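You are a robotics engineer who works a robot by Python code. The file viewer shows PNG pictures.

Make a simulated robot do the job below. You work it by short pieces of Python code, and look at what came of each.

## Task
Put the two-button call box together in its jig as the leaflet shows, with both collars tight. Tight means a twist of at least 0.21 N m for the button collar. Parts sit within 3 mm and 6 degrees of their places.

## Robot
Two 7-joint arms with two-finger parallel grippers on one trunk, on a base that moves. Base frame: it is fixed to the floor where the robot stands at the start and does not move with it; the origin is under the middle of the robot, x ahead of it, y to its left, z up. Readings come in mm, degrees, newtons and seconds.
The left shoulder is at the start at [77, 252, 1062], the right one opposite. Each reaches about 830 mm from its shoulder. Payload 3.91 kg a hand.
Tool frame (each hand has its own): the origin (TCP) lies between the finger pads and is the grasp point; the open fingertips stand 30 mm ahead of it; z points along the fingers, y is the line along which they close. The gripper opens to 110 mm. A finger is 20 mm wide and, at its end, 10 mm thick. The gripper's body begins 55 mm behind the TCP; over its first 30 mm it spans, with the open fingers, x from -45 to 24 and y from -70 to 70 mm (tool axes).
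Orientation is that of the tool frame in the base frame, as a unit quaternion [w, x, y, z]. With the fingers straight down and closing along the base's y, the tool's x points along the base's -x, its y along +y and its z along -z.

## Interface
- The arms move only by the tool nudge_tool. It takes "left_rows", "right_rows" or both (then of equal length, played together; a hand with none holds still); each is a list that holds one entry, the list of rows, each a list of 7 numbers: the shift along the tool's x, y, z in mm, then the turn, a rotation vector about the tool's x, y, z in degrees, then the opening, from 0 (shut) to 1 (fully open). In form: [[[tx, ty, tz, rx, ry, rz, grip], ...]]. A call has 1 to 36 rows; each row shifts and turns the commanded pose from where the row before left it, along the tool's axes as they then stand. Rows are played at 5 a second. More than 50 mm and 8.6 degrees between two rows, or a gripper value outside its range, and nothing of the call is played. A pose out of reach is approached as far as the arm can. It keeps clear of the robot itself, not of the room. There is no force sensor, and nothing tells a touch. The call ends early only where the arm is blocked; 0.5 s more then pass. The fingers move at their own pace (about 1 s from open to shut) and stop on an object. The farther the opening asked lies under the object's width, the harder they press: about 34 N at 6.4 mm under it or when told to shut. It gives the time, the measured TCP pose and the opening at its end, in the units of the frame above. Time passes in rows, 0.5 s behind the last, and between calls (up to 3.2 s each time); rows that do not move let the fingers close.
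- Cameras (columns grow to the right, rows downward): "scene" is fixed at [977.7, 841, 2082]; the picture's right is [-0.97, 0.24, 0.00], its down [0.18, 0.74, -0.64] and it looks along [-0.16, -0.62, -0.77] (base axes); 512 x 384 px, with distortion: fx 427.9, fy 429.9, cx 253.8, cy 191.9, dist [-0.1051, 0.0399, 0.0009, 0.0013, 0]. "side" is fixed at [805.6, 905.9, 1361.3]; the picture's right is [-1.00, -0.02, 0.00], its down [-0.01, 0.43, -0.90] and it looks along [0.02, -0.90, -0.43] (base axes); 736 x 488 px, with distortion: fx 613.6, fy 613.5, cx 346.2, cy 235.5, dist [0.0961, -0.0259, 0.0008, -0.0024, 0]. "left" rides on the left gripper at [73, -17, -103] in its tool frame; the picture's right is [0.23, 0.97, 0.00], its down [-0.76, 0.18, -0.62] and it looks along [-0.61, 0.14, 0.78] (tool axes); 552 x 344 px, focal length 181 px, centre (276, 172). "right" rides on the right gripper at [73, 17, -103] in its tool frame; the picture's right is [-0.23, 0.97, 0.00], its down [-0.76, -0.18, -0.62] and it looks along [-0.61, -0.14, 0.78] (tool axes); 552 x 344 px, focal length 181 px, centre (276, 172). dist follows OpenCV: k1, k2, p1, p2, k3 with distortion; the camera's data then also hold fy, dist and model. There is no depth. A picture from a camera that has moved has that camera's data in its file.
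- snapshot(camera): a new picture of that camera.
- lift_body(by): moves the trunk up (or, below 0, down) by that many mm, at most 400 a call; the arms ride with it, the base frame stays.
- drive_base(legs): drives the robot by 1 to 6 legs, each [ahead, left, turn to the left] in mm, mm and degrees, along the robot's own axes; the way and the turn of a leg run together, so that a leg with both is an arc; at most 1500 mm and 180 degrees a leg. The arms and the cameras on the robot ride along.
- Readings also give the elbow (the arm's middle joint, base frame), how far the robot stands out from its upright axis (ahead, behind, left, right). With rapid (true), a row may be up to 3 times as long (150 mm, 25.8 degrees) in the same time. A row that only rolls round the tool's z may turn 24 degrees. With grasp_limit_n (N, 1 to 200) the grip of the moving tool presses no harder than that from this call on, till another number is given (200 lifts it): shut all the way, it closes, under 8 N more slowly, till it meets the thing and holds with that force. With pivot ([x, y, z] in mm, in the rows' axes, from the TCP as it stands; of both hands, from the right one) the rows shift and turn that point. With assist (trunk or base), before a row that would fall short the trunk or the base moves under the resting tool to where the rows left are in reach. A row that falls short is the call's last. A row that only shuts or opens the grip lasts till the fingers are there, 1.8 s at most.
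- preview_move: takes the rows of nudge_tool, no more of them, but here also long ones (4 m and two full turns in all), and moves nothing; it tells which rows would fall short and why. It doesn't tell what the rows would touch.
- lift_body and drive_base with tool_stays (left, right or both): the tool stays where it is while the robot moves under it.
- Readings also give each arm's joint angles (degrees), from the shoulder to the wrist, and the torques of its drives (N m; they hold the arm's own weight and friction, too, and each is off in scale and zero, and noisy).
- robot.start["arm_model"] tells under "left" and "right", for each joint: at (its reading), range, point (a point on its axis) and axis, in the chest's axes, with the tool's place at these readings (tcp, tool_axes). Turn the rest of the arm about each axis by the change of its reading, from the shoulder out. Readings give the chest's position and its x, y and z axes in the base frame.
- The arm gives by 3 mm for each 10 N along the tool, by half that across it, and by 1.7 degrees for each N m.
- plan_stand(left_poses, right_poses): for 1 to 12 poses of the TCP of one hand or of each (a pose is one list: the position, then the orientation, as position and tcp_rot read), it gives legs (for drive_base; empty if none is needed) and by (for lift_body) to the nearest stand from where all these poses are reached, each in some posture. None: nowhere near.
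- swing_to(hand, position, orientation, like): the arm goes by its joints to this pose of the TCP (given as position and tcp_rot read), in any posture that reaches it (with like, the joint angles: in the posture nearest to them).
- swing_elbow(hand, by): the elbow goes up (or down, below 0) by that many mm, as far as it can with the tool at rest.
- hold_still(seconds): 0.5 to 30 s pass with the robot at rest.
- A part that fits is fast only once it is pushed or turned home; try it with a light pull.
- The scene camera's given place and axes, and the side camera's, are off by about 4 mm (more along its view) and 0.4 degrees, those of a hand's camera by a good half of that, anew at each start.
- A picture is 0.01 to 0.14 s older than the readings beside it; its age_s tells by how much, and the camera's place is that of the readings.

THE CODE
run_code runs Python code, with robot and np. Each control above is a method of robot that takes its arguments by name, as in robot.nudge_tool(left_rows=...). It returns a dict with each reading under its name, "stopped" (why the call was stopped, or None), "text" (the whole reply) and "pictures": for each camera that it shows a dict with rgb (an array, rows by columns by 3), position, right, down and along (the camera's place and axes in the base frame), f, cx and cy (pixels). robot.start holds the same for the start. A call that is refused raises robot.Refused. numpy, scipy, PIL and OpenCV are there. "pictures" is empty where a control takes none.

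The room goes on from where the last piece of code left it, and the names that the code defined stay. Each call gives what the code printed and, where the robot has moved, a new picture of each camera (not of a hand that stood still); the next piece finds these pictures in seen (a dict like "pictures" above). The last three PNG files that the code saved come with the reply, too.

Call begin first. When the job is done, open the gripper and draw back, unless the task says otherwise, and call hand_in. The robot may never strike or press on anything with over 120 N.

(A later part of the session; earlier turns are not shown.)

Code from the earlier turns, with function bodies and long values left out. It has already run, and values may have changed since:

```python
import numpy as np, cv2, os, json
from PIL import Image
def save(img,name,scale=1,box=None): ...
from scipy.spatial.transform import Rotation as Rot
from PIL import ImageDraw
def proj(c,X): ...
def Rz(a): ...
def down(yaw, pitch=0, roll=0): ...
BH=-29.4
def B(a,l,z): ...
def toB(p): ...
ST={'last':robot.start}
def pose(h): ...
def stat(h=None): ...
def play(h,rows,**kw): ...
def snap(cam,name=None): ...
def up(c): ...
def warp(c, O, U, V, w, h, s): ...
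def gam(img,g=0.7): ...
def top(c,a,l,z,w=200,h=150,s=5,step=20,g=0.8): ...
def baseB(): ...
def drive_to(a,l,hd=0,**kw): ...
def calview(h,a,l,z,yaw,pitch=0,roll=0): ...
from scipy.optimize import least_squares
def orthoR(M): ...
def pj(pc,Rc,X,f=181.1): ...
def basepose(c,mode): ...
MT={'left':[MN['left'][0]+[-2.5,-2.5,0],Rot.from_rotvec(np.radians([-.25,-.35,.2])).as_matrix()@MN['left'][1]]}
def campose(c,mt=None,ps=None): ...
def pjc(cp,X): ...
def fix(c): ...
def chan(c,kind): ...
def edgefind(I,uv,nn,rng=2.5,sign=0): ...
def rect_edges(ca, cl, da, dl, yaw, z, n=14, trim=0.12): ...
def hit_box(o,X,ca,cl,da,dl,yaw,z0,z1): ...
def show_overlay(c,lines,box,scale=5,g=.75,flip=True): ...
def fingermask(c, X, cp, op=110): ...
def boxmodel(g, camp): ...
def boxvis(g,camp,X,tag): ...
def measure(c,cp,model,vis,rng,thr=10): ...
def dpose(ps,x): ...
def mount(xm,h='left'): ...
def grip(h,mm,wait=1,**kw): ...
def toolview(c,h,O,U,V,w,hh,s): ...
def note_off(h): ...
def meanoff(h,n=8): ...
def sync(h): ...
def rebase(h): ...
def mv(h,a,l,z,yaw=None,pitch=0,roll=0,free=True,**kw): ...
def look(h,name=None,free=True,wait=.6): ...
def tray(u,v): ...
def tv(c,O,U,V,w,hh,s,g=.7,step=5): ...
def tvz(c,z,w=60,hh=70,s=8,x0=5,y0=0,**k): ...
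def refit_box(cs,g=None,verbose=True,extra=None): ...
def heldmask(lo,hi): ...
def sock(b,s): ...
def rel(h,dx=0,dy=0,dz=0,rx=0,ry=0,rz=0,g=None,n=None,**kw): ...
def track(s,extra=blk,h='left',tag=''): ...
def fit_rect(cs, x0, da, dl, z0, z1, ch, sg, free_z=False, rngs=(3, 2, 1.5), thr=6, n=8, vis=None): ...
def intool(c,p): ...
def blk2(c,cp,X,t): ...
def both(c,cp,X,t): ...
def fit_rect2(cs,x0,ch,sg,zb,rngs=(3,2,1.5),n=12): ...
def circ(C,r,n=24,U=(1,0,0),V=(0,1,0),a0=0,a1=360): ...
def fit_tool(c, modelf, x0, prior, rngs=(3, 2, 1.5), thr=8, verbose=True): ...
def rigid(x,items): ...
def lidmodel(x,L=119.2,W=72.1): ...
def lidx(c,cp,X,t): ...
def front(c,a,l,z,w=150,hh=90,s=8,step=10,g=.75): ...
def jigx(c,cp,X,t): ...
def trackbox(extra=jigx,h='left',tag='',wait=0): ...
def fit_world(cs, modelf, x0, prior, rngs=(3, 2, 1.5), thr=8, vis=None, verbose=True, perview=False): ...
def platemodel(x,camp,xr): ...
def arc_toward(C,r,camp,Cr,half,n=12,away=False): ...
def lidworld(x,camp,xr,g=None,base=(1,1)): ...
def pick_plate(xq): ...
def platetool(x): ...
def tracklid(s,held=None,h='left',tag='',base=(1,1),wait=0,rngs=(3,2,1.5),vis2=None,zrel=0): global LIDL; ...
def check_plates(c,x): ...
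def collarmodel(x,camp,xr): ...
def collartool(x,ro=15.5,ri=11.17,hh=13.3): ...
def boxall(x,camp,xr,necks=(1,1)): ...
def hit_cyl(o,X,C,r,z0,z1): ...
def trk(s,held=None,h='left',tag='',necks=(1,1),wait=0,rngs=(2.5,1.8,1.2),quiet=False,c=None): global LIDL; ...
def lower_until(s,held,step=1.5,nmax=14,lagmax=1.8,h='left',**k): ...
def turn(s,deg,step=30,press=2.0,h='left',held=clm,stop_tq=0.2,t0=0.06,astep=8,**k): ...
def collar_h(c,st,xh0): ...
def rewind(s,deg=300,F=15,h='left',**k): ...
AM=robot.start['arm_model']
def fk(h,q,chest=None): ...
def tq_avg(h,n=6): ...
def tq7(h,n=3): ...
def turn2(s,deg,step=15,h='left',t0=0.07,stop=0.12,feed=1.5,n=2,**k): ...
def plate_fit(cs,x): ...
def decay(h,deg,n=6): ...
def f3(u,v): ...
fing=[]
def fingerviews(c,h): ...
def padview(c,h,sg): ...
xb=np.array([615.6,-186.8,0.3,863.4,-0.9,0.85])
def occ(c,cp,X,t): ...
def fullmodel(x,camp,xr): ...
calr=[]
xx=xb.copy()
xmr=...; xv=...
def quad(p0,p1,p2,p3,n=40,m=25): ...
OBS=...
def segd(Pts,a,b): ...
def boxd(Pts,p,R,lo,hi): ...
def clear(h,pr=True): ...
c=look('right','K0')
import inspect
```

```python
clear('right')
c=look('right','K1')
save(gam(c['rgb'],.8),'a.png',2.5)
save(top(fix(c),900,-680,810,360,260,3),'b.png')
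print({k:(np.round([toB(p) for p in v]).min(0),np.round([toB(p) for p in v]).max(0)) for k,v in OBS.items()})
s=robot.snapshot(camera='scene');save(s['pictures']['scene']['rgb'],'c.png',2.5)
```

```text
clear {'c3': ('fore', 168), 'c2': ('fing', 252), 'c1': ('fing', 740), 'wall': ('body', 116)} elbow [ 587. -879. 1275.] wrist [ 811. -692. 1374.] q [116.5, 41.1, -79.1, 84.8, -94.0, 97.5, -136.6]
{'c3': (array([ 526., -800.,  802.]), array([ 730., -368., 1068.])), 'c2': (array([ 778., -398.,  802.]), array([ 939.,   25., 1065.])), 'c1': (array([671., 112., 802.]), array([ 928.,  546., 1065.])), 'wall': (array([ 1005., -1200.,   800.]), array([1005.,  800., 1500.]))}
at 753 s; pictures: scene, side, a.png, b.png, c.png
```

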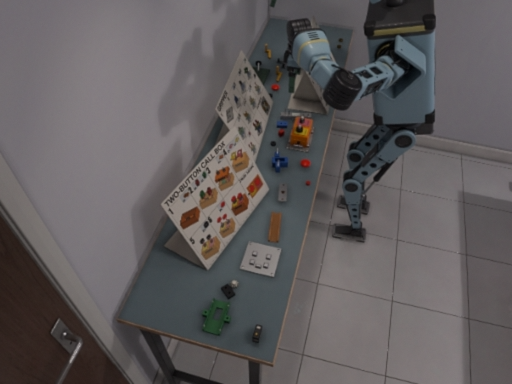

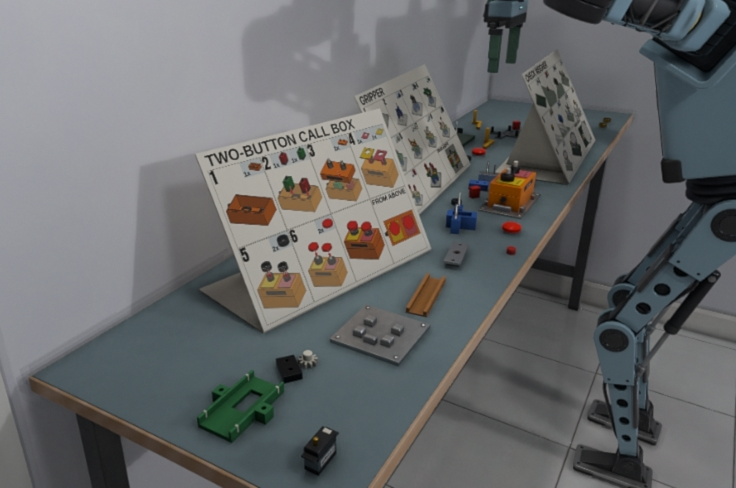

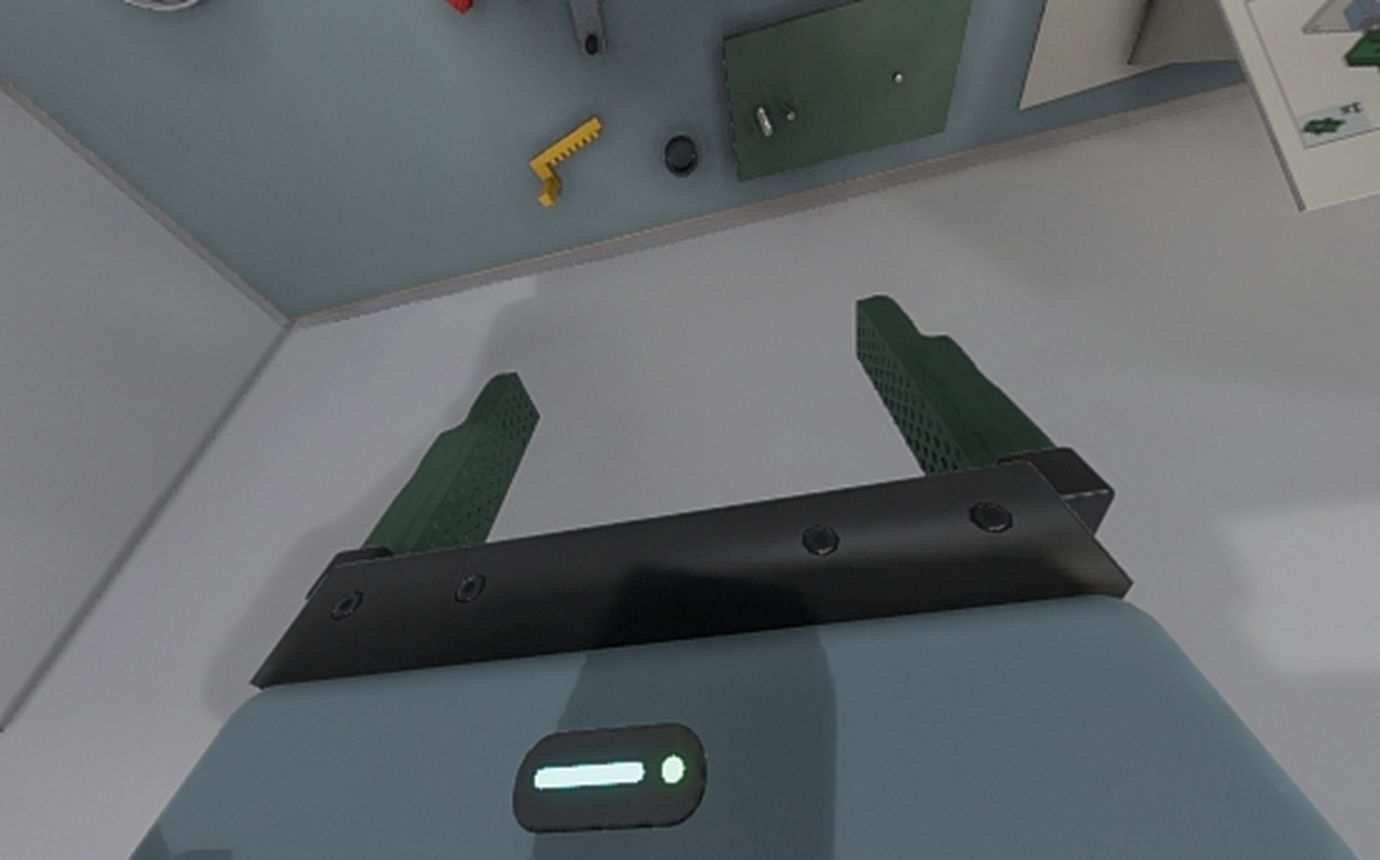

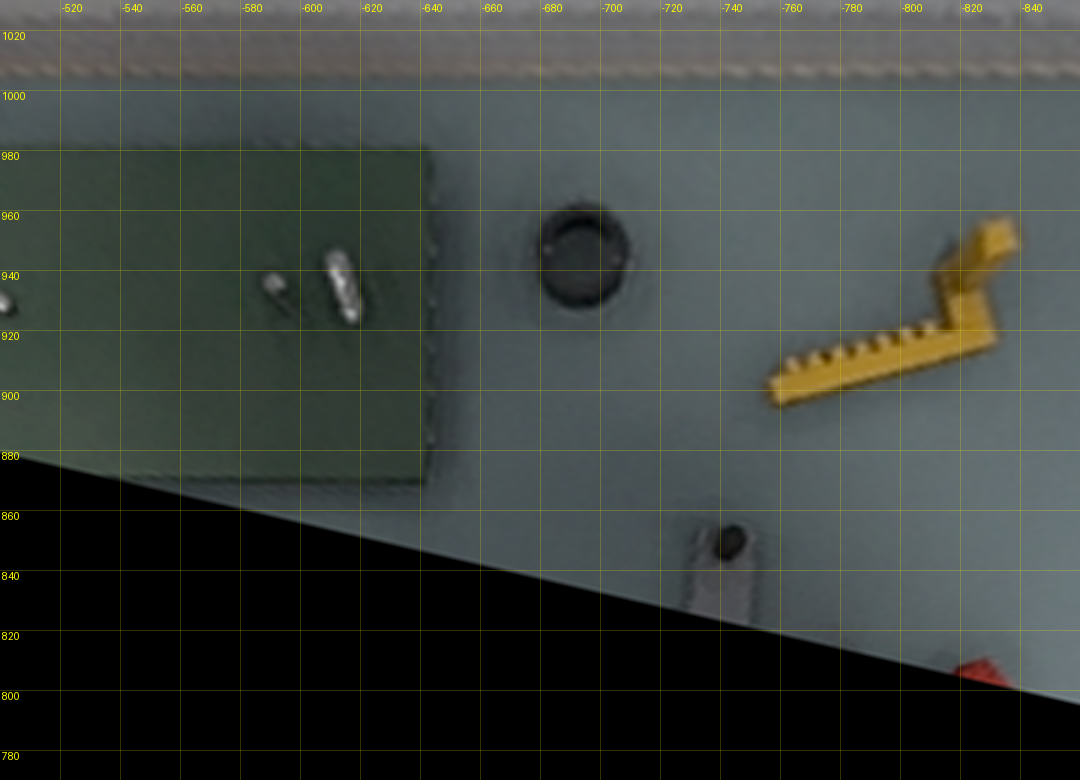

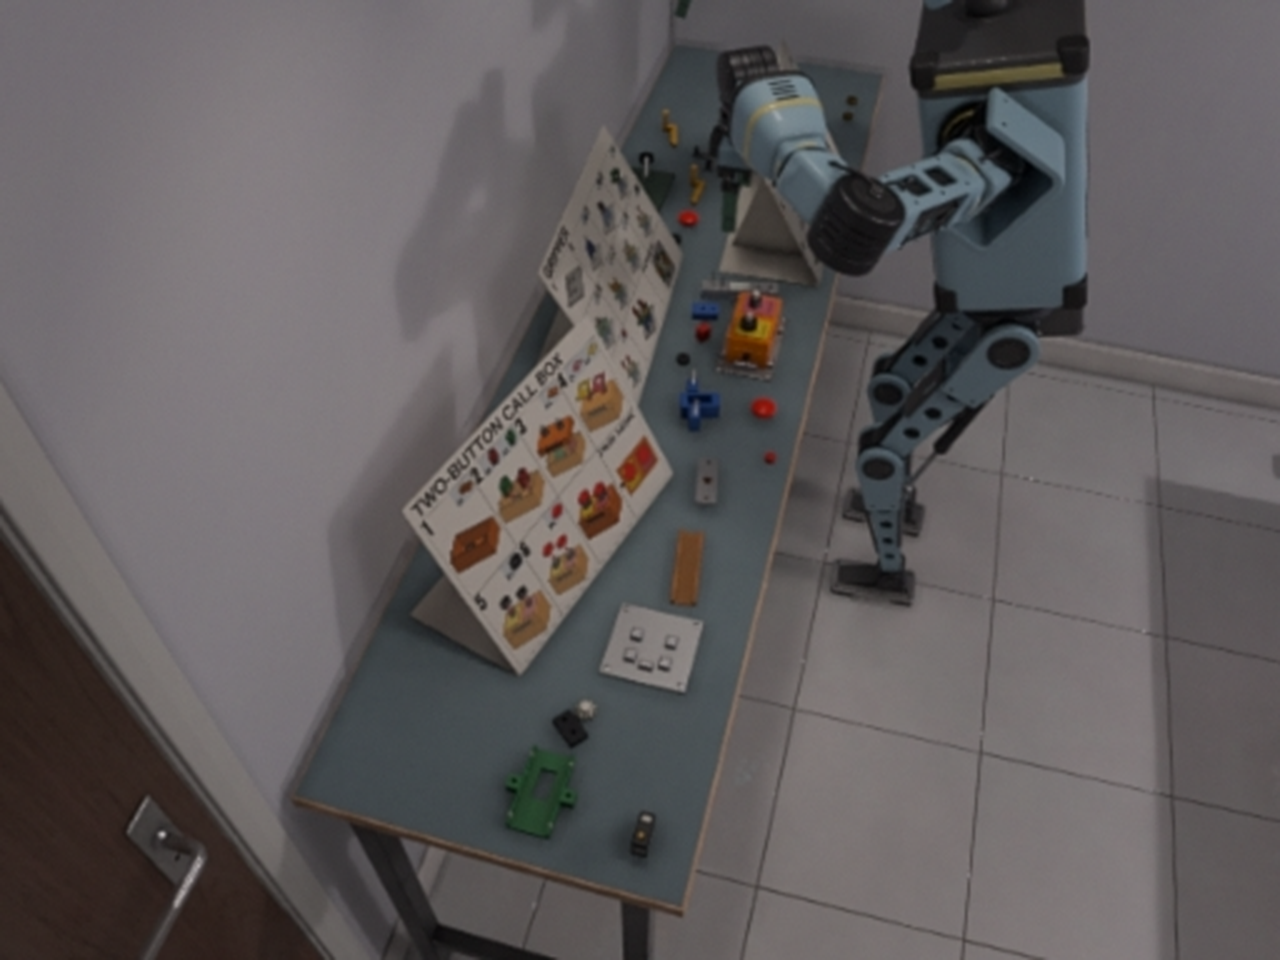

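```python
grip('right',46)
for a,z in[(885,1130),(900,1080)]:
    mv('right',a,-694,z,0,15);clear('right')
stat()
```

```text
right opening 46.6
right at [ 884.89 -694.09 1131.3 ] err [-0.11 -0.09  1.3 ] rot [-0.13  0.11 -0.06] open 46.6 q7 -138.8
   clear {'c3': ('fore', 131), 'c2': ('fing', 250), 'c1': ('fing', 758), 'wall': ('body', 90)} elbow [ 595. -873. 1249.] wrist [ 837. -693. 1315.] q [111.0, 39.9, -81.3, 81.5, -98.2, 91.2, -138.8]
right at [ 900.36 -694.45 1080.4 ] err [ 0.36 -0.45  0.4 ] rot [-0.1   0.   -0.06] open 46.6 q7 -140.1
   clear {'c3': ('fore', 99), 'c2': ('fing', 245), 'c1': ('body', 758), 'wall': ('body', 74)} elbow [ 600. -867. 1226.] wrist [ 852. -694. 1264.] q [106.4, 38.7, -82.8, 78.7, -101.1, 85.9, -140.1]
left p [ 505.1 -437.3 1151.4] B [ 654.72 -133.03 1151.4 ] yaw -29.2 z [-0. -0. -1.] open 110.0 q [134.9, 64.6, -100.7, 122.8, -71.5, 96.3, -122.0] elbow [461.0, -136.3, 1298.6]
right p [  443.5 -1047.   1080.4] B [ 900.36 -694.45 1080.4 ] yaw -29.5 z [ 0.22 -0.13 -0.97] open 46.6 q [106.4, 38.7, -82.8, 78.7, -101.1, 85.9, -140.1] elbow [97.1, -1049.8, 1225.0]
t 755.7 base [36.9, -514.1, -29.0] trunk [-476.0, 39.0] out [642.0, 280.0, 610.0, 509.0]
at 756 s; pictures: scene, right, side
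```

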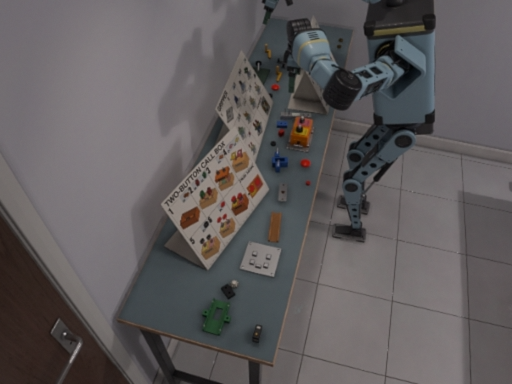

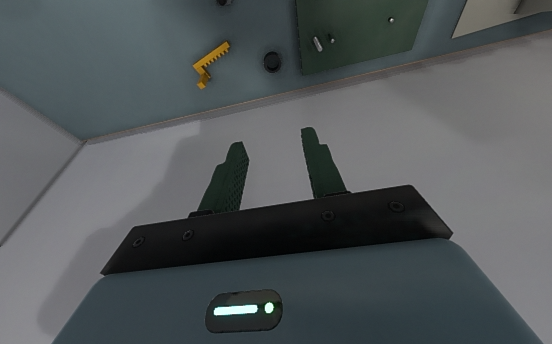

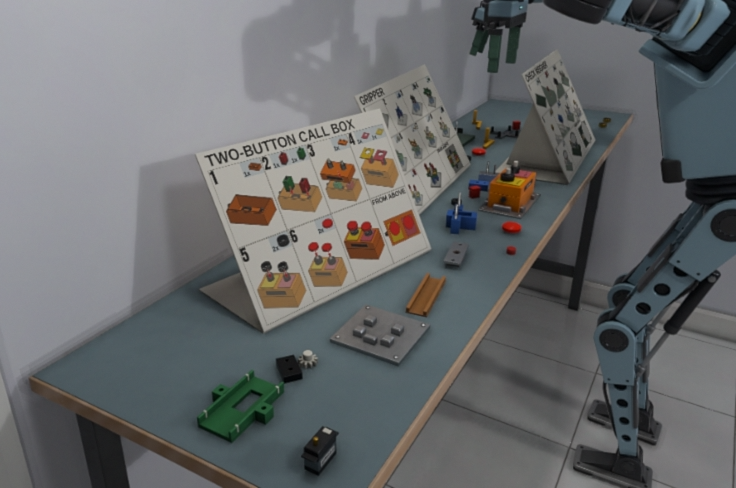

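```python
def clear_q(h,q,chest=None,op=46):
    Pj,Aj,p,R=fk(h,q,chest);out={}
    sy=17 if h=='right' else -17;w=max(53,op/2+16)
    for k,Pts in OBS.items():
        d={'upper':segd(Pts,Pj[1],Pj[3])-65,'fore':segd(Pts,Pj[3],Pj[5])-72,'wrist':segd(Pts,Pj[5],p-R[:,2]*110)-55,
           'body':boxd(Pts,p,R,(-45,-w,-120),(24,w,-50)),'cam':boxd(Pts,p,R,(24,sy-25,-160),(105,sy+25,-85)),'fing':boxd(Pts,p,R,(-10,-w,-50),(10,w,30))}
        j=min(d,key=d.get);out[k]=(j,round(d[j]))
    return out,Pj
def ikq(h,p,R,q0,q3=None,chest=None):
    rg=np.array(AM[h]['range'],float)
    def res(q):
        _,_,tc,Rt=fk(h,q,chest)
        r=list(tc-p)+list(np.degrees(Rot.from_matrix(Rt@R.T).as_rotvec())*5)
        if q3 is not None: r.append((q[2]-q3)*.5)
        return r
    so=least_squares(res,np.clip(q0,rg[:,0]+1e-3,rg[:,1]-1e-3),bounds=(rg[:,0],rg[:,1]),max_nfev=60)
    return so.x,np.linalg.norm(so.fun[:6])
q0=np.array(ST['last']['right_joint angles']);print(AM['right']['range']);print('shoulder',toB(fk('right',q0)[0][1]))
r=ST['last'];cp,ca=np.array(r['chest position']),np.array(r['chest axes']).T
for da,dl,dz in[(0,0,0),(0,0,35),(40,0,35),(0,-100,35),(0,100,35),(40,100,35)]:
  print('base',da,dl,dz)
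  for q3 in(-60,-80,-100,-120,-140):
    ch=(cp+B(da,dl,dz),ca)
    q,e=ikq('right',B(940,-694,832),down(BH,15),q0,q3,ch)
    o,Pj=clear_q('right',q,ch);print('  ',q.round(),round(e,1),o['c3'],o['wall'],toB(Pj[3]).round())
```

```text
[[-66.0, 170.0], [-23.0, 147.0], [-147.0, 147.0], [2.0, 144.0], [-164.0, 164.0], [-115.0, 115.0], [-172.0, 172.0]]
shoulder [ 320.94 -683.76 1221.03]
base 0 0 0
   [  75.   22.  -60.   50. -129.   69. -157.] 0.0 ('fore', -66) ('body', 35) [ 600. -784. 1068.]
   [  82.   25.  -80.   50. -114.   62. -152.] 0.0 ('fore', -65) ('body', 35) [ 611. -795. 1099.]
   [  90.   25. -100.   50.  -99.   55. -149.] 0.0 ('fore', -42) ('body', 35) [ 623. -795. 1130.]
   [  98.   22. -120.   50.  -82.   47. -149.] 0.0 ('fore', -19) ('body', 35) [ 634. -784. 1161.]
   [ 104.   17. -140.   50.  -62.   39. -153.] 0.0 ('fore', 0) ('body', 35) [ 644. -762. 1188.]
base 0 0 35
   [  73.   19.  -60.   42. -129.   64. -160.] 0.0 ('fore', -69) ('body', 35) [ 601. -766. 1093.]
   [  80.   21.  -80.   42. -113.   58. -155.] 0.0 ('fore', -52) ('body', 35) [ 611. -775. 1118.]
   [  87.   21. -100.   42.  -97.   52. -153.] 0.0 ('fore', -33) ('body', 35) [ 622. -775. 1144.]
   [  93.   19. -120.   42.  -80.   45. -153.] 0.0 ('fore', -15) ('body', 35) [ 633. -766. 1169.]
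   [  99.   15. -140.   42.  -58.   38. -157.] 0.0 ('fore', 1) ('body', 35) [ 642. -748. 1191.]
base 40 0 35
   [  68.   27.  -60.   61. -132.   69. -151.] 0.0 ('fore', -67) ('body', 35) [ 612. -811. 1076.]
   [  77.   30.  -80.   61. -119.   61. -145.] 0.0 ('fore', -52) ('body', 35) [ 628. -824. 1112.]
   [  87.   30. -100.   61. -106.   53. -140.] 0.0 ('fore', -23) ('body', 35) [ 645. -824. 1150.]
   [  96.   27. -120.   61.  -93.   43. -138.] 0.0 ('fore', 5) ('body', 35) [ 662. -811. 1186.]
   [ 104.   21. -140.   61.  -75.   33. -140.] 0.0 ('fore', 28) ('body', 35) [ 678. -784. 1219.]
base 0 -100 35
   [  74.    8.  -60.   38. -135.   66. -152.] 0.0 ('fore', -68) ('body', 35) [ 612. -801. 1093.]
   [  80.   10.  -80.   38. -118.   60. -148.] 0.0 ('fore', -52) ('body', 35) [ 623. -810. 1115.]
   [  86.   10. -100.   38. -101.   54. -145.] 0.0 ('fore', -34) ('body', 35) [ 633. -810. 1139.]
   [  92.    8. -120.   38.  -82.   47. -145.] 0.0 ('fore', -17) ('body', 35) [ 641. -801. 1162.]
   [  97.    4. -140.   38.  -61.   41. -148.] 0.0 ('fore', -3) ('body', 35) [ 647. -784. 1181.]
base 0 100 35
   [  75.   26.  -61.   36. -120.   60. -172.] 1.2 ('fore', -62) ('body', 36) [ 595. -703. 1107.]
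   [  80.   27.  -80.   35. -104.   55. -170.] 0.0 ('fore', -49) ('body', 35) [ 603. -707. 1126.]
   [  86.   27. -100.   35.  -88.   50. -170.] 0.0 ('fore', -35) ('body', 35) [ 611. -707. 1145.]
   [  92.   25. -120.   35.  -69.   44. -171.] 0.0 ('fore', -21) ('body', 35) [ 620. -700. 1164.]
   [  96.   23. -135.   38.  -55.   39. -172.] 3.1 ('fore', -10) ('body', 37) [ 627. -695. 1180.]
base 40 100 35
   [  68.   35.  -60.   56. -123.   64. -162.] 0.0 ('fore', -67) ('body', 35) [ 598. -753. 1092.]
   [  77.   38.  -80.   56. -111.   57. -158.] 0.0 ('fore', -49) ('body', 35) [ 610. -763. 1124.]
   [  86.   38. -100.   56.  -98.   49. -155.] 0.0 ('fore', -25) ('body', 35) [ 625. -763. 1156.]
   [  95.   35. -120.   56.  -84.   41. -155.] 0.0 ('fore', -2) ('body', 35) [ 641. -753. 1186.]
   [ 103.   30. -140.   56.  -65.   33. -159.] 0.0 ('fore', 18) ('body', 35) [ 658. -732. 1214.]
at 756 s; pictures: none, as the robot has not moved
```

```python
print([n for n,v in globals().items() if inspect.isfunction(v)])
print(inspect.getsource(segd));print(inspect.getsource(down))
print(toB(cp),ca.round(2), {k:len(v) for k,v in OBS.items()})
```

```text
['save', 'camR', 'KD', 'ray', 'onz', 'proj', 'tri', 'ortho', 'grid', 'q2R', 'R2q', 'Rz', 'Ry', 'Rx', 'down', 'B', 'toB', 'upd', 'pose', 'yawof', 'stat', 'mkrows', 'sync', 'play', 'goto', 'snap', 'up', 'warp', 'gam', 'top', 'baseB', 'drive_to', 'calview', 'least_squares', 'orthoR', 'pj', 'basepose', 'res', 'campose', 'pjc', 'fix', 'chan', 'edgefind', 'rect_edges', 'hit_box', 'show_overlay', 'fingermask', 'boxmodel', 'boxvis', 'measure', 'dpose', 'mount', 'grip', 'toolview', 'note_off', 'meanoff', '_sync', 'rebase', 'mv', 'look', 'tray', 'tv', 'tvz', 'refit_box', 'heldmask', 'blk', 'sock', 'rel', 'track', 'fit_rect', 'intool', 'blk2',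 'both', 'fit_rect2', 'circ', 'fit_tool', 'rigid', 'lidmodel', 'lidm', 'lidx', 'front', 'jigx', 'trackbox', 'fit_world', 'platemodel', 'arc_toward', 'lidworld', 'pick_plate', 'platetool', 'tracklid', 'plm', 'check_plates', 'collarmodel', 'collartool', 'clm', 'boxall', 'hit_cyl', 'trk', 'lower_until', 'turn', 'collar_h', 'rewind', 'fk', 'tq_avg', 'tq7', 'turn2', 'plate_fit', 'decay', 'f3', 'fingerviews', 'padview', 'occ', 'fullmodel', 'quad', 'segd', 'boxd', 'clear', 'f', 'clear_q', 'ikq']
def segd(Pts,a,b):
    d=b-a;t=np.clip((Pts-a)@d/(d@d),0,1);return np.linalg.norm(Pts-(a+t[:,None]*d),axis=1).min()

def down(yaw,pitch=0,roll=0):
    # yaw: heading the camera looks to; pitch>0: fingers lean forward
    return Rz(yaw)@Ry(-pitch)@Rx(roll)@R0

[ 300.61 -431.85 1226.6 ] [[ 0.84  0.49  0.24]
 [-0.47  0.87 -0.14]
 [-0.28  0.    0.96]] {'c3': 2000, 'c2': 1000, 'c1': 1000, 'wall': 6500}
at 756 s; pictures: none, as the robot has not moved
```

```python
def ref(cn,scale):
    c=snap(cn);im=Image.fromarray(gam(c['rgb'],.7)).resize((int(c['rgb'].shape[1]*scale),int(c['rgb'].shape[0]*scale)),Image.LANCZOS);d=ImageDraw.Draw(im)
    for a,col in[(350,'yellow'),(400,'cyan'),(450,'lime'),(498,'red')]:
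        P=np.array([B(a,-310,z) for z in np.arange(0,1301,100)]);q=(proj(c,P)+.5)*scale
        d.line([tuple(x) for x in q],fill=col)
        for x,z in zip(q,np.arange(0,1301,100)): d.text(tuple(x),str(z),fill=col)
    for k in('c3','c2'):
        for x in (proj(c,OBS[k][::7])+.5)*scale: d.point(tuple(x),fill='magenta')
    return im,c
im,c=ref('scene',3);im.crop((600,0,1400,800)).resize((1400,1400)).save('a.png')
im,c=ref('side',3);im.crop((1200,0,2208,1464)).save('b.png')
```

```text
at 756 s; pictures: a.png, b.png
```

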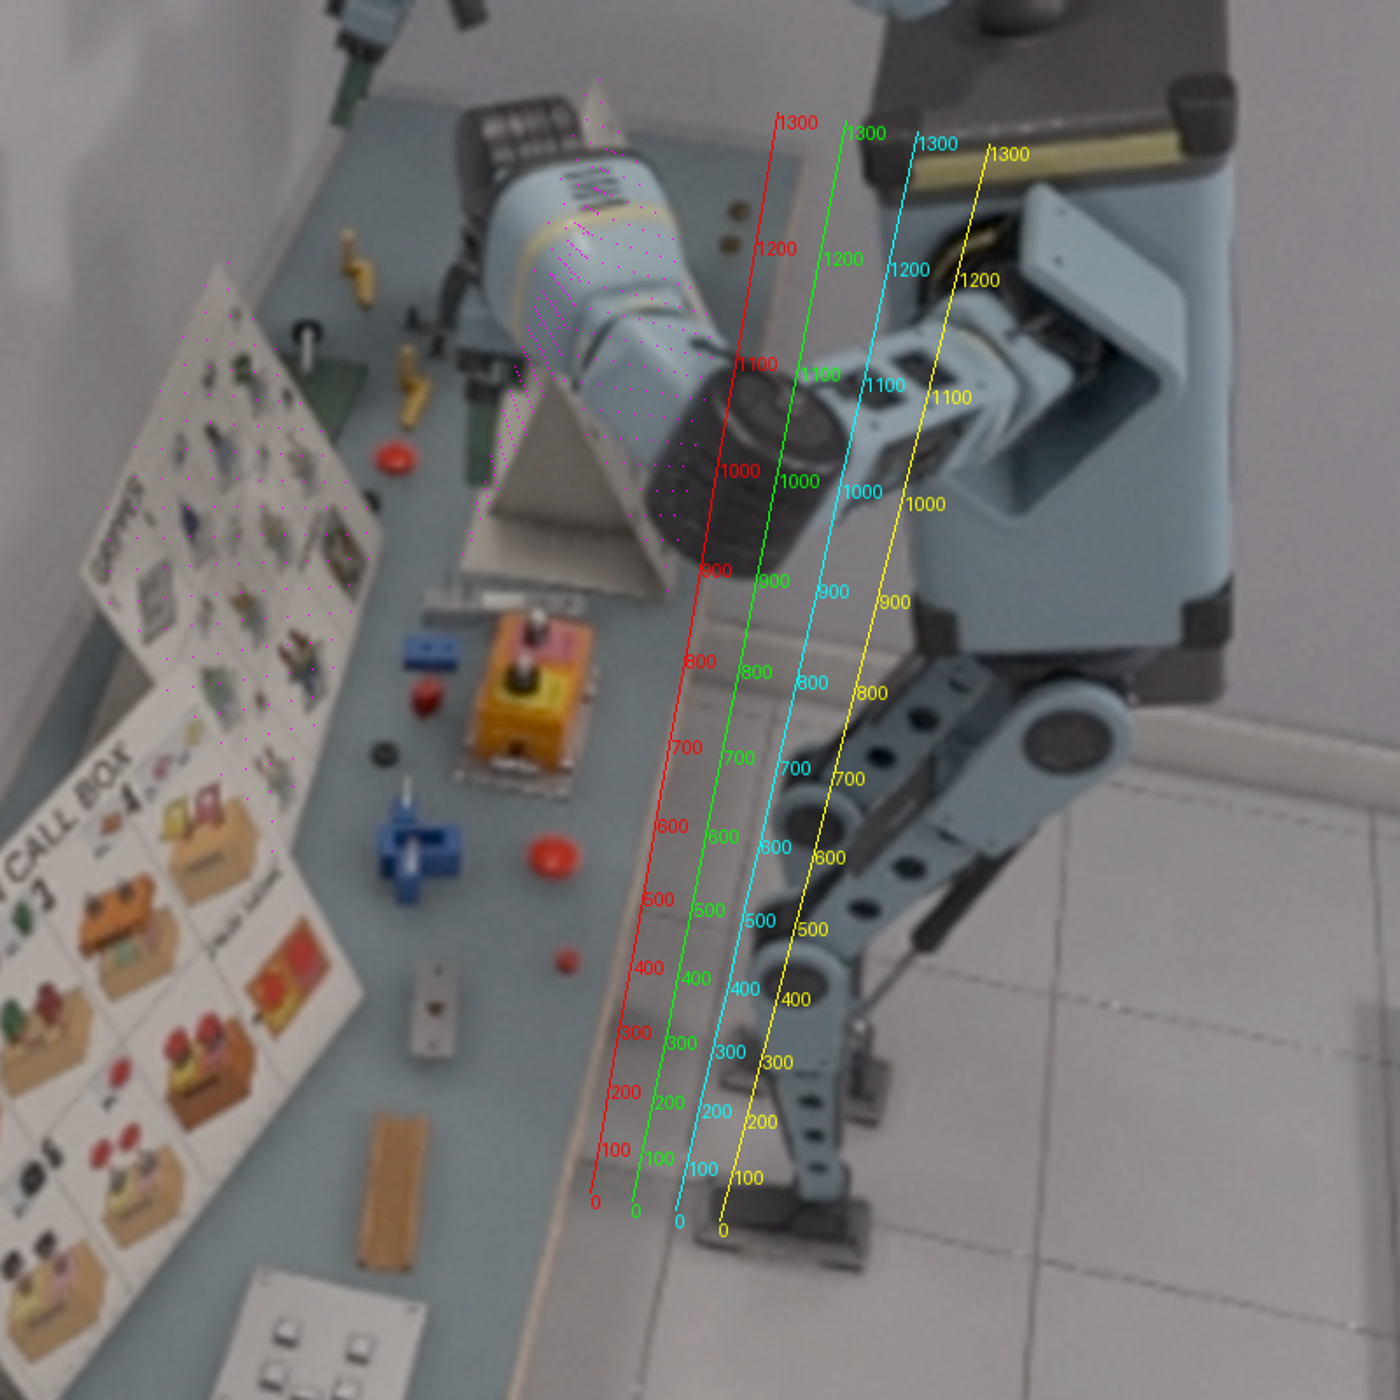

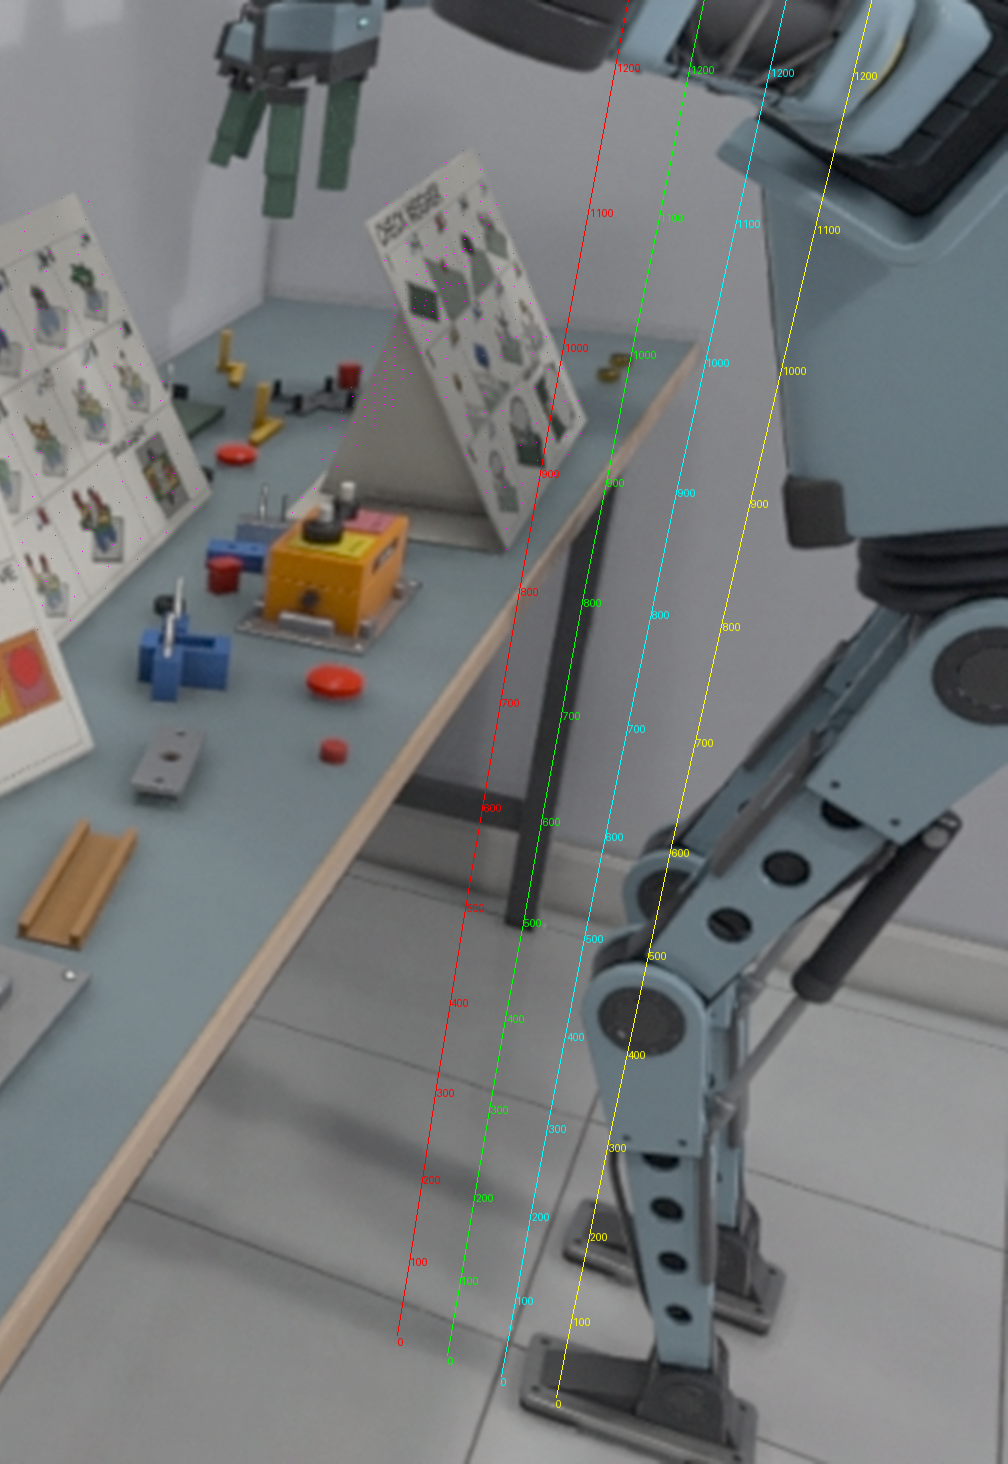

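```python
import itertools,time
OBS['rwall']=np.array([B(a,-1205,z) for a in np.arange(100,1005,15) for z in np.arange(800,1500,15)])
bp=np.array([*ST['last']['robot x, y, heading'][:2],0]);h0=ST['last']['robot x, y, heading'][2]
def chest_at(a,l,hd,dz=0):
    Rr=Rz(BH+hd-h0);return (B(a,l,0)+Rr@(cp-bp)+[0,0,dz],Rr@ca)
def search(h,T,q0,stands,yaws,pitches,q3s,n=12):
    out=[]
    for (a,l,hd),yaw,pt,q3 in itertools.product(stands,yaws,pitches,q3s):
        R=down(BH+yaw,pt);p=B(*T)-R[:,2]*24;ch=chest_at(a,l,hd,0)
        q,e=ikq(h,p,R,q0,q3,ch)
        if e>.5 or abs(q[6])>166 or abs(q[4])>158: continue
        o,Pj=clear_q(h,q,ch);out.append((min(v[1] for v in o.values()),(a,l,hd),yaw,pt,q.round().tolist(),{k:v for k,v in o.items() if v[1]<70},toB(Pj[3]).round().tolist()))
    out.sort(key=lambda x:-x[0]);return out
t=time.time()
S1=search('right',(946,-694,806),np.array([90,30,-100,60,-100,50,-140.]),[(375,-430,0),(375,-530,0),(375,-630,0)],[0,25,45],[8,15,22],[-80,-100,-120,-135])
for o in S1[:25]:print(o)
print(time.time()-t)
```

```text
(44, (375, -630, 0), 0, 22, [108.0, 5.0, -135.0, 77.0, -106.0, 42.0, -92.0], {'c3': ('fore', 44), 'wall': ('body', 45)}, [743.0, -891.0, 1208.0])
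(39, (375, -530, 0), 0, 22, [109.0, 20.0, -135.0, 85.0, -113.0, 40.0, -96.0], {'c3': ('fore', 39), 'wall': ('body', 45)}, [731.0, -877.0, 1213.0])
(36, (375, -630, 0), 0, 22, [99.0, 11.0, -120.0, 77.0, -116.0, 52.0, -98.0], {'c3': ('fore', 36), 'wall': ('body', 45)}, [737.0, -923.0, 1167.0])
(35, (375, -430, 0), 0, 15, [109.0, 31.0, -135.0, 81.0, -96.0, 38.0, -122.0], {'c3': ('fore', 37), 'wall': ('body', 35)}, [707.0, -837.0, 1215.0])
(35, (375, -530, 0), 0, 15, [109.0, 18.0, -135.0, 79.0, -95.0, 40.0, -111.0], {'c3': ('fore', 50), 'wall': ('body', 35)}, [733.0, -866.0, 1215.0])
(35, (375, -630, 0), 0, 15, [100.0, 9.0, -120.0, 70.0, -102.0, 53.0, -109.0], {'c3': ('fore', 45), 'wall': ('body', 35)}, [739.0, -912.0, 1170.0])
(35, (375, -630, 0), 0, 15, [107.0, 3.0, -135.0, 70.0, -89.0, 43.0, -108.0], {'c3': ('fore', 54), 'wall': ('body', 35)}, [744.0, -883.0, 1207.0])
(34, (375, -530, 0), 0, 15, [101.0, 23.0, -120.0, 79.0, -105.0, 50.0, -114.0], {'c3': ('fore', 34), 'wall': ('body', 35)}, [722.0, -894.0, 1177.0])
(32, (375, -630, 0), 0, 15, [89.0, 13.0, -100.0, 70.0, -117.0, 65.0, -114.0], {'c3': ('fore', 32), 'wall': ('body', 35)}, [723.0, -932.0, 1116.0])
(26, (375, -630, 0), 0, 22, [87.0, 15.0, -100.0, 77.0, -127.0, 64.0, -106.0], {'c3': ('fore', 26), 'wall': ('body', 45)}, [719.0, -944.0, 1109.0])
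(25, (375, -530, 0), 25, 22, [100.0, 29.0, -120.0, 84.0, -111.0, 39.0, -136.0], {'c3': ('fore', 31), 'wall': ('body', 25)}, [709.0, -926.0, 1174.0])
(25, (375, -530, 0), 25, 22, [108.0, 24.0, -135.0, 84.0, -105.0, 30.0, -130.0], {'c3': ('fore', 42), 'wall': ('body', 25)}, [723.0, -899.0, 1213.0])
(25, (375, -630, 0), 25, 22, [75.0, 20.0, -80.0, 78.0, -131.0, 65.0, -144.0], {'c3': ('fore', 36), 'wall': ('body', 25)}, [688.0, -969.0, 1057.0])
(25, (375, -630, 0), 25, 22, [87.0, 20.0, -100.0, 78.0, -121.0, 54.0, -135.0], {'c3': ('fore', 42), 'wall': ('body', 25)}, [714.0, -969.0, 1112.0])
(25, (375, -630, 0), 25, 22, [100.0, 15.0, -120.0, 78.0, -111.0, 42.0, -127.0], {'c3': ('fore', 48), 'wall': ('body', 25)}, [733.0, -949.0, 1169.0])
(25, (375, -630, 0), 25, 22, [108.0, 9.0, -135.0, 78.0, -102.0, 32.0, -122.0], {'c3': ('fore', 52), 'wall': ('body', 25)}, [742.0, -918.0, 1209.0])
(24, (375, -430, 0), 0, 22, [109.0, 33.0, -135.0, 87.0, -114.0, 36.0, -107.0], {'c3': ('fore', 24), 'wall': ('body', 45)}, [700.0, -850.0, 1213.0])
(23, (375, -530, 0), 0, 22, [100.0, 26.0, -120.0, 85.0, -119.0, 49.0, -103.0], {'c3': ('fore', 23), 'wall': ('body', 45)}, [717.0, -906.0, 1173.0])
(22, (375, -430, 0), 25, 22, [109.0, 36.0, -135.0, 85.0, -98.0, 27.0, -148.0], {'c3': ('fore', 22), 'wall': ('body', 25)}, [690.0, -865.0, 1211.0])
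(22, (375, -630, 0), 0, 15, [77.0, 13.0, -80.0, 70.0, -131.0, 75.0, -121.0], {'c3': ('fore', 22), 'wall': ('body', 35)}, [700.0, -932.0, 1063.0])
(20, (375, -530, 0), 25, 22, [88.0, 33.0, -100.0, 84.0, -118.0, 50.0, -143.0], {'c3': ('fore', 20), 'wall': ('body', 25)}, [686.0, -943.0, 1122.0])
(19, (375, -630, 0), 0, 22, [74.0, 15.0, -80.0, 77.0, -140.0, 73.0, -116.0], {'c3': ('fore', 19), 'wall': ('body', 45)}, [692.0, -944.0, 1052.0])
(17, (375, -430, 0), 0, 8, [101.0, 33.0, -120.0, 75.0, -92.0, 52.0, -135.0], {'c3': ('fore', 24), 'wall': ('fore', 17)}, [701.0, -843.0, 1181.0])
(17, (375, -430, 0), 0, 8, [109.0, 28.0, -135.0, 75.0, -80.0, 43.0, -136.0], {'c3': ('fore', 47), 'wall': ('fore', 17)}, [714.0, -822.0, 1213.0])
(17, (375, -530, 0), 0, 8, [90.0, 24.0, -100.0, 72.0, -106.0, 65.0, -127.0], {'c3': ('fore', 20), 'wall': ('fore', 17)}, [711.0, -896.0, 1128.0])
6.423718452453613
at 756 s; pictures: none, as the robot has not moved
```

```python
t=time.time()
S2=search('right',(808,-505,806),np.array([90,30,-100,60,-100,50,-140.]),[(375,l,0) for l in(-30,-130,-230,-330,-430,-530,-630)],[-90,-45,0,45],[-20,-10,0,10],[-60,-90,-120,-140])
for o in S2[:14]:print(o)
print(time.time()-t)
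S3=search('left',(808,-505,806),np.array([90,30,-100,60,-100,50,-100.]),[(375,l,0) for l in(-430,-530,-630,-730)],[-45,0,45,90],[-20,-10,0,10,20],[-60,-90,-120,-140])
for o in S3[:14]:print(o)
print(time.time()-t)
im=Image.new('RGB',(1100,600),'white');d=ImageDraw.Draw(im)
for k in('c3','c2'):
    for p in OBS[k]:
        a,l,z=toB(p);u,v=100-l,1050-a;d.point((u,v),fill=(int((z-800)*.9),0,255-int((z-800)*.9)))
for a,l in[(808,-505),(946,-694),(616,-187)]: d.ellipse((100-l-15,1050-a-15,100-l+15,1050-a+15),outline='red')
im.save('a.png')
```

```text
(46, (375, -330, 0), 0, -10, [114.0, 21.0, -140.0, 92.0, -70.0, 48.0, -124.0], {'c3': ('cam', 46), 'c2': ('fore', 51)}, [728.0, -684.0, 1239.0])
(46, (375, -430, 0), 0, -10, [113.0, 5.0, -140.0, 85.0, -61.0, 47.0, -120.0], {'c3': ('cam', 46), 'c2': ('fore', 51)}, [743.0, -694.0, 1238.0])
(45, (375, -530, 0), 0, -10, [111.0, -10.0, -140.0, 71.0, -51.0, 50.0, -121.0], {'c3': ('fore', 45), 'c2': ('fore', 51)}, [734.0, -706.0, 1224.0])
(44, (375, -430, 0), -45, -20, [112.0, 12.0, -140.0, 84.0, -46.0, 40.0, -94.0], {'c3': ('fing', 44)}, [740.0, -735.0, 1229.0])
(44, (375, -430, 0), -45, -10, [114.0, 9.0, -140.0, 90.0, -64.0, 38.0, -74.0], {'c3': ('fing', 44), 'c2': ('body', 62)}, [741.0, -721.0, 1242.0])
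(44, (375, -530, 0), -45, -20, [110.0, -3.0, -140.0, 74.0, -37.0, 41.0, -92.0], {'c3': ('fing', 44)}, [742.0, -747.0, 1220.0])
(43, (375, -530, 0), -45, -10, [112.0, -6.0, -140.0, 78.0, -53.0, 39.0, -74.0], {'c3': ('fore', 43), 'c2': ('body', 62)}, [739.0, -729.0, 1233.0])
(40, (375, -330, 0), -45, -20, [112.0, 27.0, -140.0, 89.0, -52.0, 43.0, -101.0], {'c3': ('fore', 40)}, [716.0, -717.0, 1229.0])
(38, (375, -230, 0), 0, -20, [111.0, 31.0, -140.0, 83.0, -60.0, 59.0, -145.0], {'c3': ('fore', 43), 'c2': ('fore', 38), 'wall': ('fore', 52)}, [706.0, -638.0, 1224.0])
(38, (375, -330, 0), 0, -20, [111.0, 17.0, -140.0, 82.0, -55.0, 57.0, -138.0], {'c3': ('fore', 56), 'c2': ('fore', 38), 'wall': ('fore', 52)}, [734.0, -666.0, 1225.0])
(38, (375, -430, 0), 0, -20, [110.0, 3.0, -140.0, 74.0, -47.0, 57.0, -134.0], {'c3': ('fore', 59), 'c2': ('fore', 38), 'wall': ('fore', 52)}, [744.0, -683.0, 1219.0])
(38, (375, -530, 0), 0, -20, [106.0, -12.0, -140.0, 58.0, -39.0, 61.0, -133.0], {'c3': ('fore', 43), 'c2': ('fore', 38), 'wall': ('fore', 52)}, [731.0, -698.0, 1196.0])
(36, (375, -330, 0), -45, -10, [114.0, 25.0, -140.0, 96.0, -71.0, 40.0, -81.0], {'c3': ('fore', 36), 'c2': ('body', 62)}, [718.0, -711.0, 1240.0])
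(35, (375, -330, 0), 45, -10, [114.0, 17.0, -140.0, 93.0, -78.0, 51.0, -159.0], {'c3': ('cam', 40), 'c2': ('fore', 35)}, [733.0, -665.0, 1242.0])
33.347174406051636
(44, (375, -430, 0), 0, -10, [108.0, -17.0, -140.0, 62.0, -47.0, 53.0, -121.0], {'c3': ('fore', 44), 'c2': ('fore', 45)}, [724.0, -297.0, 1210.0])
(44, (375, -530, 0), -45, -20, [108.0, -10.0, -140.0, 66.0, -55.0, 65.0, -165.0], {'c3': ('fing', 44)}, [735.0, -359.0, 1209.0])
(44, (375, -530, 0), 0, -10, [112.0, -2.0, -140.0, 80.0, -56.0, 47.0, -119.0], {'c3': ('cam', 44), 'c2': ('fore', 46)}, [743.0, -311.0, 1234.0])
(44, (375, -630, 0), -45, -20, [111.0, 5.0, -140.0, 80.0, -64.0, 62.0, -164.0], {'c3': ('fing', 44)}, [745.0, -372.0, 1226.0])
(44, (375, -630, 0), 0, -10, [114.0, 14.0, -140.0, 90.0, -66.0, 47.0, -121.0], {'c3': ('cam', 44), 'c2': ('fore', 47)}, [739.0, -320.0, 1240.0])
(44, (375, -730, 0), 0, -10, [114.0, 29.0, -140.0, 94.0, -73.0, 49.0, -128.0], {'c3': ('cam', 44), 'c2': ('fore', 50)}, [712.0, -335.0, 1237.0])
(43, (375, -530, 0), -45, -10, [112.0, -6.0, -140.0, 79.0, -62.0, 52.0, -157.0], {'c3': ('cam', 43), 'c2': ('body', 62)}, [741.0, -333.0, 1234.0])
(43, (375, -630, 0), -45, -10, [114.0, 10.0, -140.0, 90.0, -73.0, 51.0, -157.0], {'c3': ('cam', 43), 'c2': ('body', 62)}, [742.0, -341.0, 1242.0])
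(43, (375, -730, 0), -45, -10, [114.0, 26.0, -140.0, 96.0, -82.0, 53.0, -163.0], {'c3': ('cam', 43), 'c2': ('body', 62)}, [719.0, -352.0, 1240.0])
(40, (375, -530, 0), 45, 0, [115.0, -1.0, -140.0, 89.0, -76.0, 41.0, -55.0], {'c3': ('fore', 40), 'c2': ('body', 49)}, [743.0, -307.0, 1248.0])
(39, (375, -530, 0), -45, -10, [101.0, 4.0, -120.0, 79.0, -84.0, 68.0, -151.0], {'c3': ('fore', 39), 'c2': ('fore', 58)}, [742.0, -282.0, 1174.0])
(38, (375, -530, 0), 0, -10, [101.0, 8.0, -120.0, 80.0, -79.0, 62.0, -112.0], {'c3': ('cam', 44), 'c2': ('fore', 38)}, [741.0, -261.0, 1175.0])
(38, (375, -630, 0), -45, -20, [100.0, 14.0, -120.0, 80.0, -83.0, 77.0, -160.0], {'c3': ('fore', 38), 'c2': ('fore', 61)}, [737.0, -326.0, 1170.0])
(38, (375, -630, 0), 45, 0, [115.0, 16.0, -140.0, 99.0, -87.0, 42.0, -57.0], {'c3': ('fore', 38), 'c2': ('body', 49)}, [736.0, -309.0, 1248.0])
59.685617446899414
at 756 s; pictures: a.png
```

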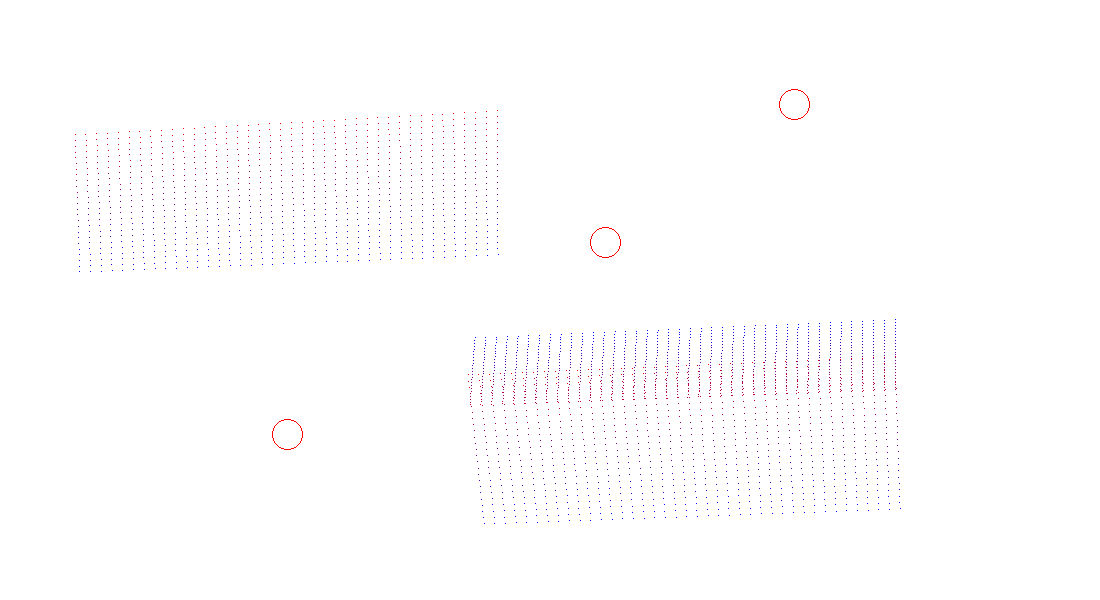

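```python
mv('right',870,-694,1200,0,15);mv('right',770,-600,1200,0,15);clear('right')
mv('left',620,-60,1200,0);clear('left')
drive_to(285,-550);drive_to(372,-550)
clear('right');clear('left');stat()
im,c=ref('side',3);im.crop((1000,0,2208,1464)).save('b.png')
```

```text
right at [ 870.39 -695.03 1199.7 ] err [ 0.39 -1.03 -0.3 ] rot [-0.1   0.   -0.06] open 46.6 q7 -139.1
right at [ 769.16 -600.33 1199.6 ] err [-0.84 -0.33 -0.4 ] rot [-0.05 -0.12 -0.19] open 46.6 q7 -113.2
   clear {'c3': ('fing', 128), 'c2': ('fing', 240), 'c1': ('fing', 668), 'wall': ('body', 205), 'rwall': ('fore', 268)} elbow [ 593. -865. 1286.] wrist [ 718. -600. 1383.] q [118.6, 38.2, -77.1, 104.9, -89.4, 101.3, -113.2]
left at [ 619.69  -59.45 1200.2 ] err [-0.31  0.55  0.2 ] rot [-0.11 -0.03  0.22] open 110.0 q7 -131.3
   clear {'c3': ('fing', 263), 'c2': ('fing', 302), 'c1': ('fing', 230), 'wall': ('fore', 314), 'rwall': ('upper', 960)} elbow [ 409.  136. 1279.] wrist [ 620.  -60. 1390.] q [140.4, 76.1, -95.2, 121.5, -67.7, 109.1, -131.3]
base (array([ 285.72, -553.52]), -0.10000000000000142)
base (array([ 374.64, -552.43]), 0.29999999999999716)
   clear {'c3': ('upper', 190), 'c2': ('fing', 297), 'c1': ('fing', 786), 'wall': ('body', 118), 'rwall': ('fore', 149)} elbow [ 681. -984. 1286.] wrist [ 807. -720. 1384.] q [118.6, 38.2, -77.1, 104.7, -89.3, 101.3, -113.4]
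   clear {'c3': ('fing', 158), 'c2': ('fing', 231), 'c1': ('fing', 260), 'wall': ('fore', 225), 'rwall': ('upper', 841)} elbow [ 497.   17. 1279.] wrist [ 708. -179. 1390.] q [140.3, 76.0, -95.2, 121.4, -67.7, 109.1, -131.2]
left p [ 528.2 -502.4 1199.9] B [ 706.81 -178.4  1199.9 ] yaw -29.2 z [-0. -0. -1.] open 110.0 q [140.3, 76.0, -95.2, 121.4, -67.7, 109.1, -131.2] elbow [440.7, -227.1, 1279.6]
right p [  393.  -1046.6  1199.3] B [ 856.17 -718.89 1199.3 ] yaw -29.4 z [ 0.23 -0.12 -0.97] open 46.6 q [118.6, 38.2, -77.1, 104.7, -89.3, 101.3, -113.4] elbow [110.4, -1192.4, 1287.5]
t 765.1 base [55.2, -665.2, -29.1] trunk [-474.0, 40.0] out [511.0, 280.0, 637.0, 505.0]
at 765 s; pictures: scene, right, left, side, b.png
```

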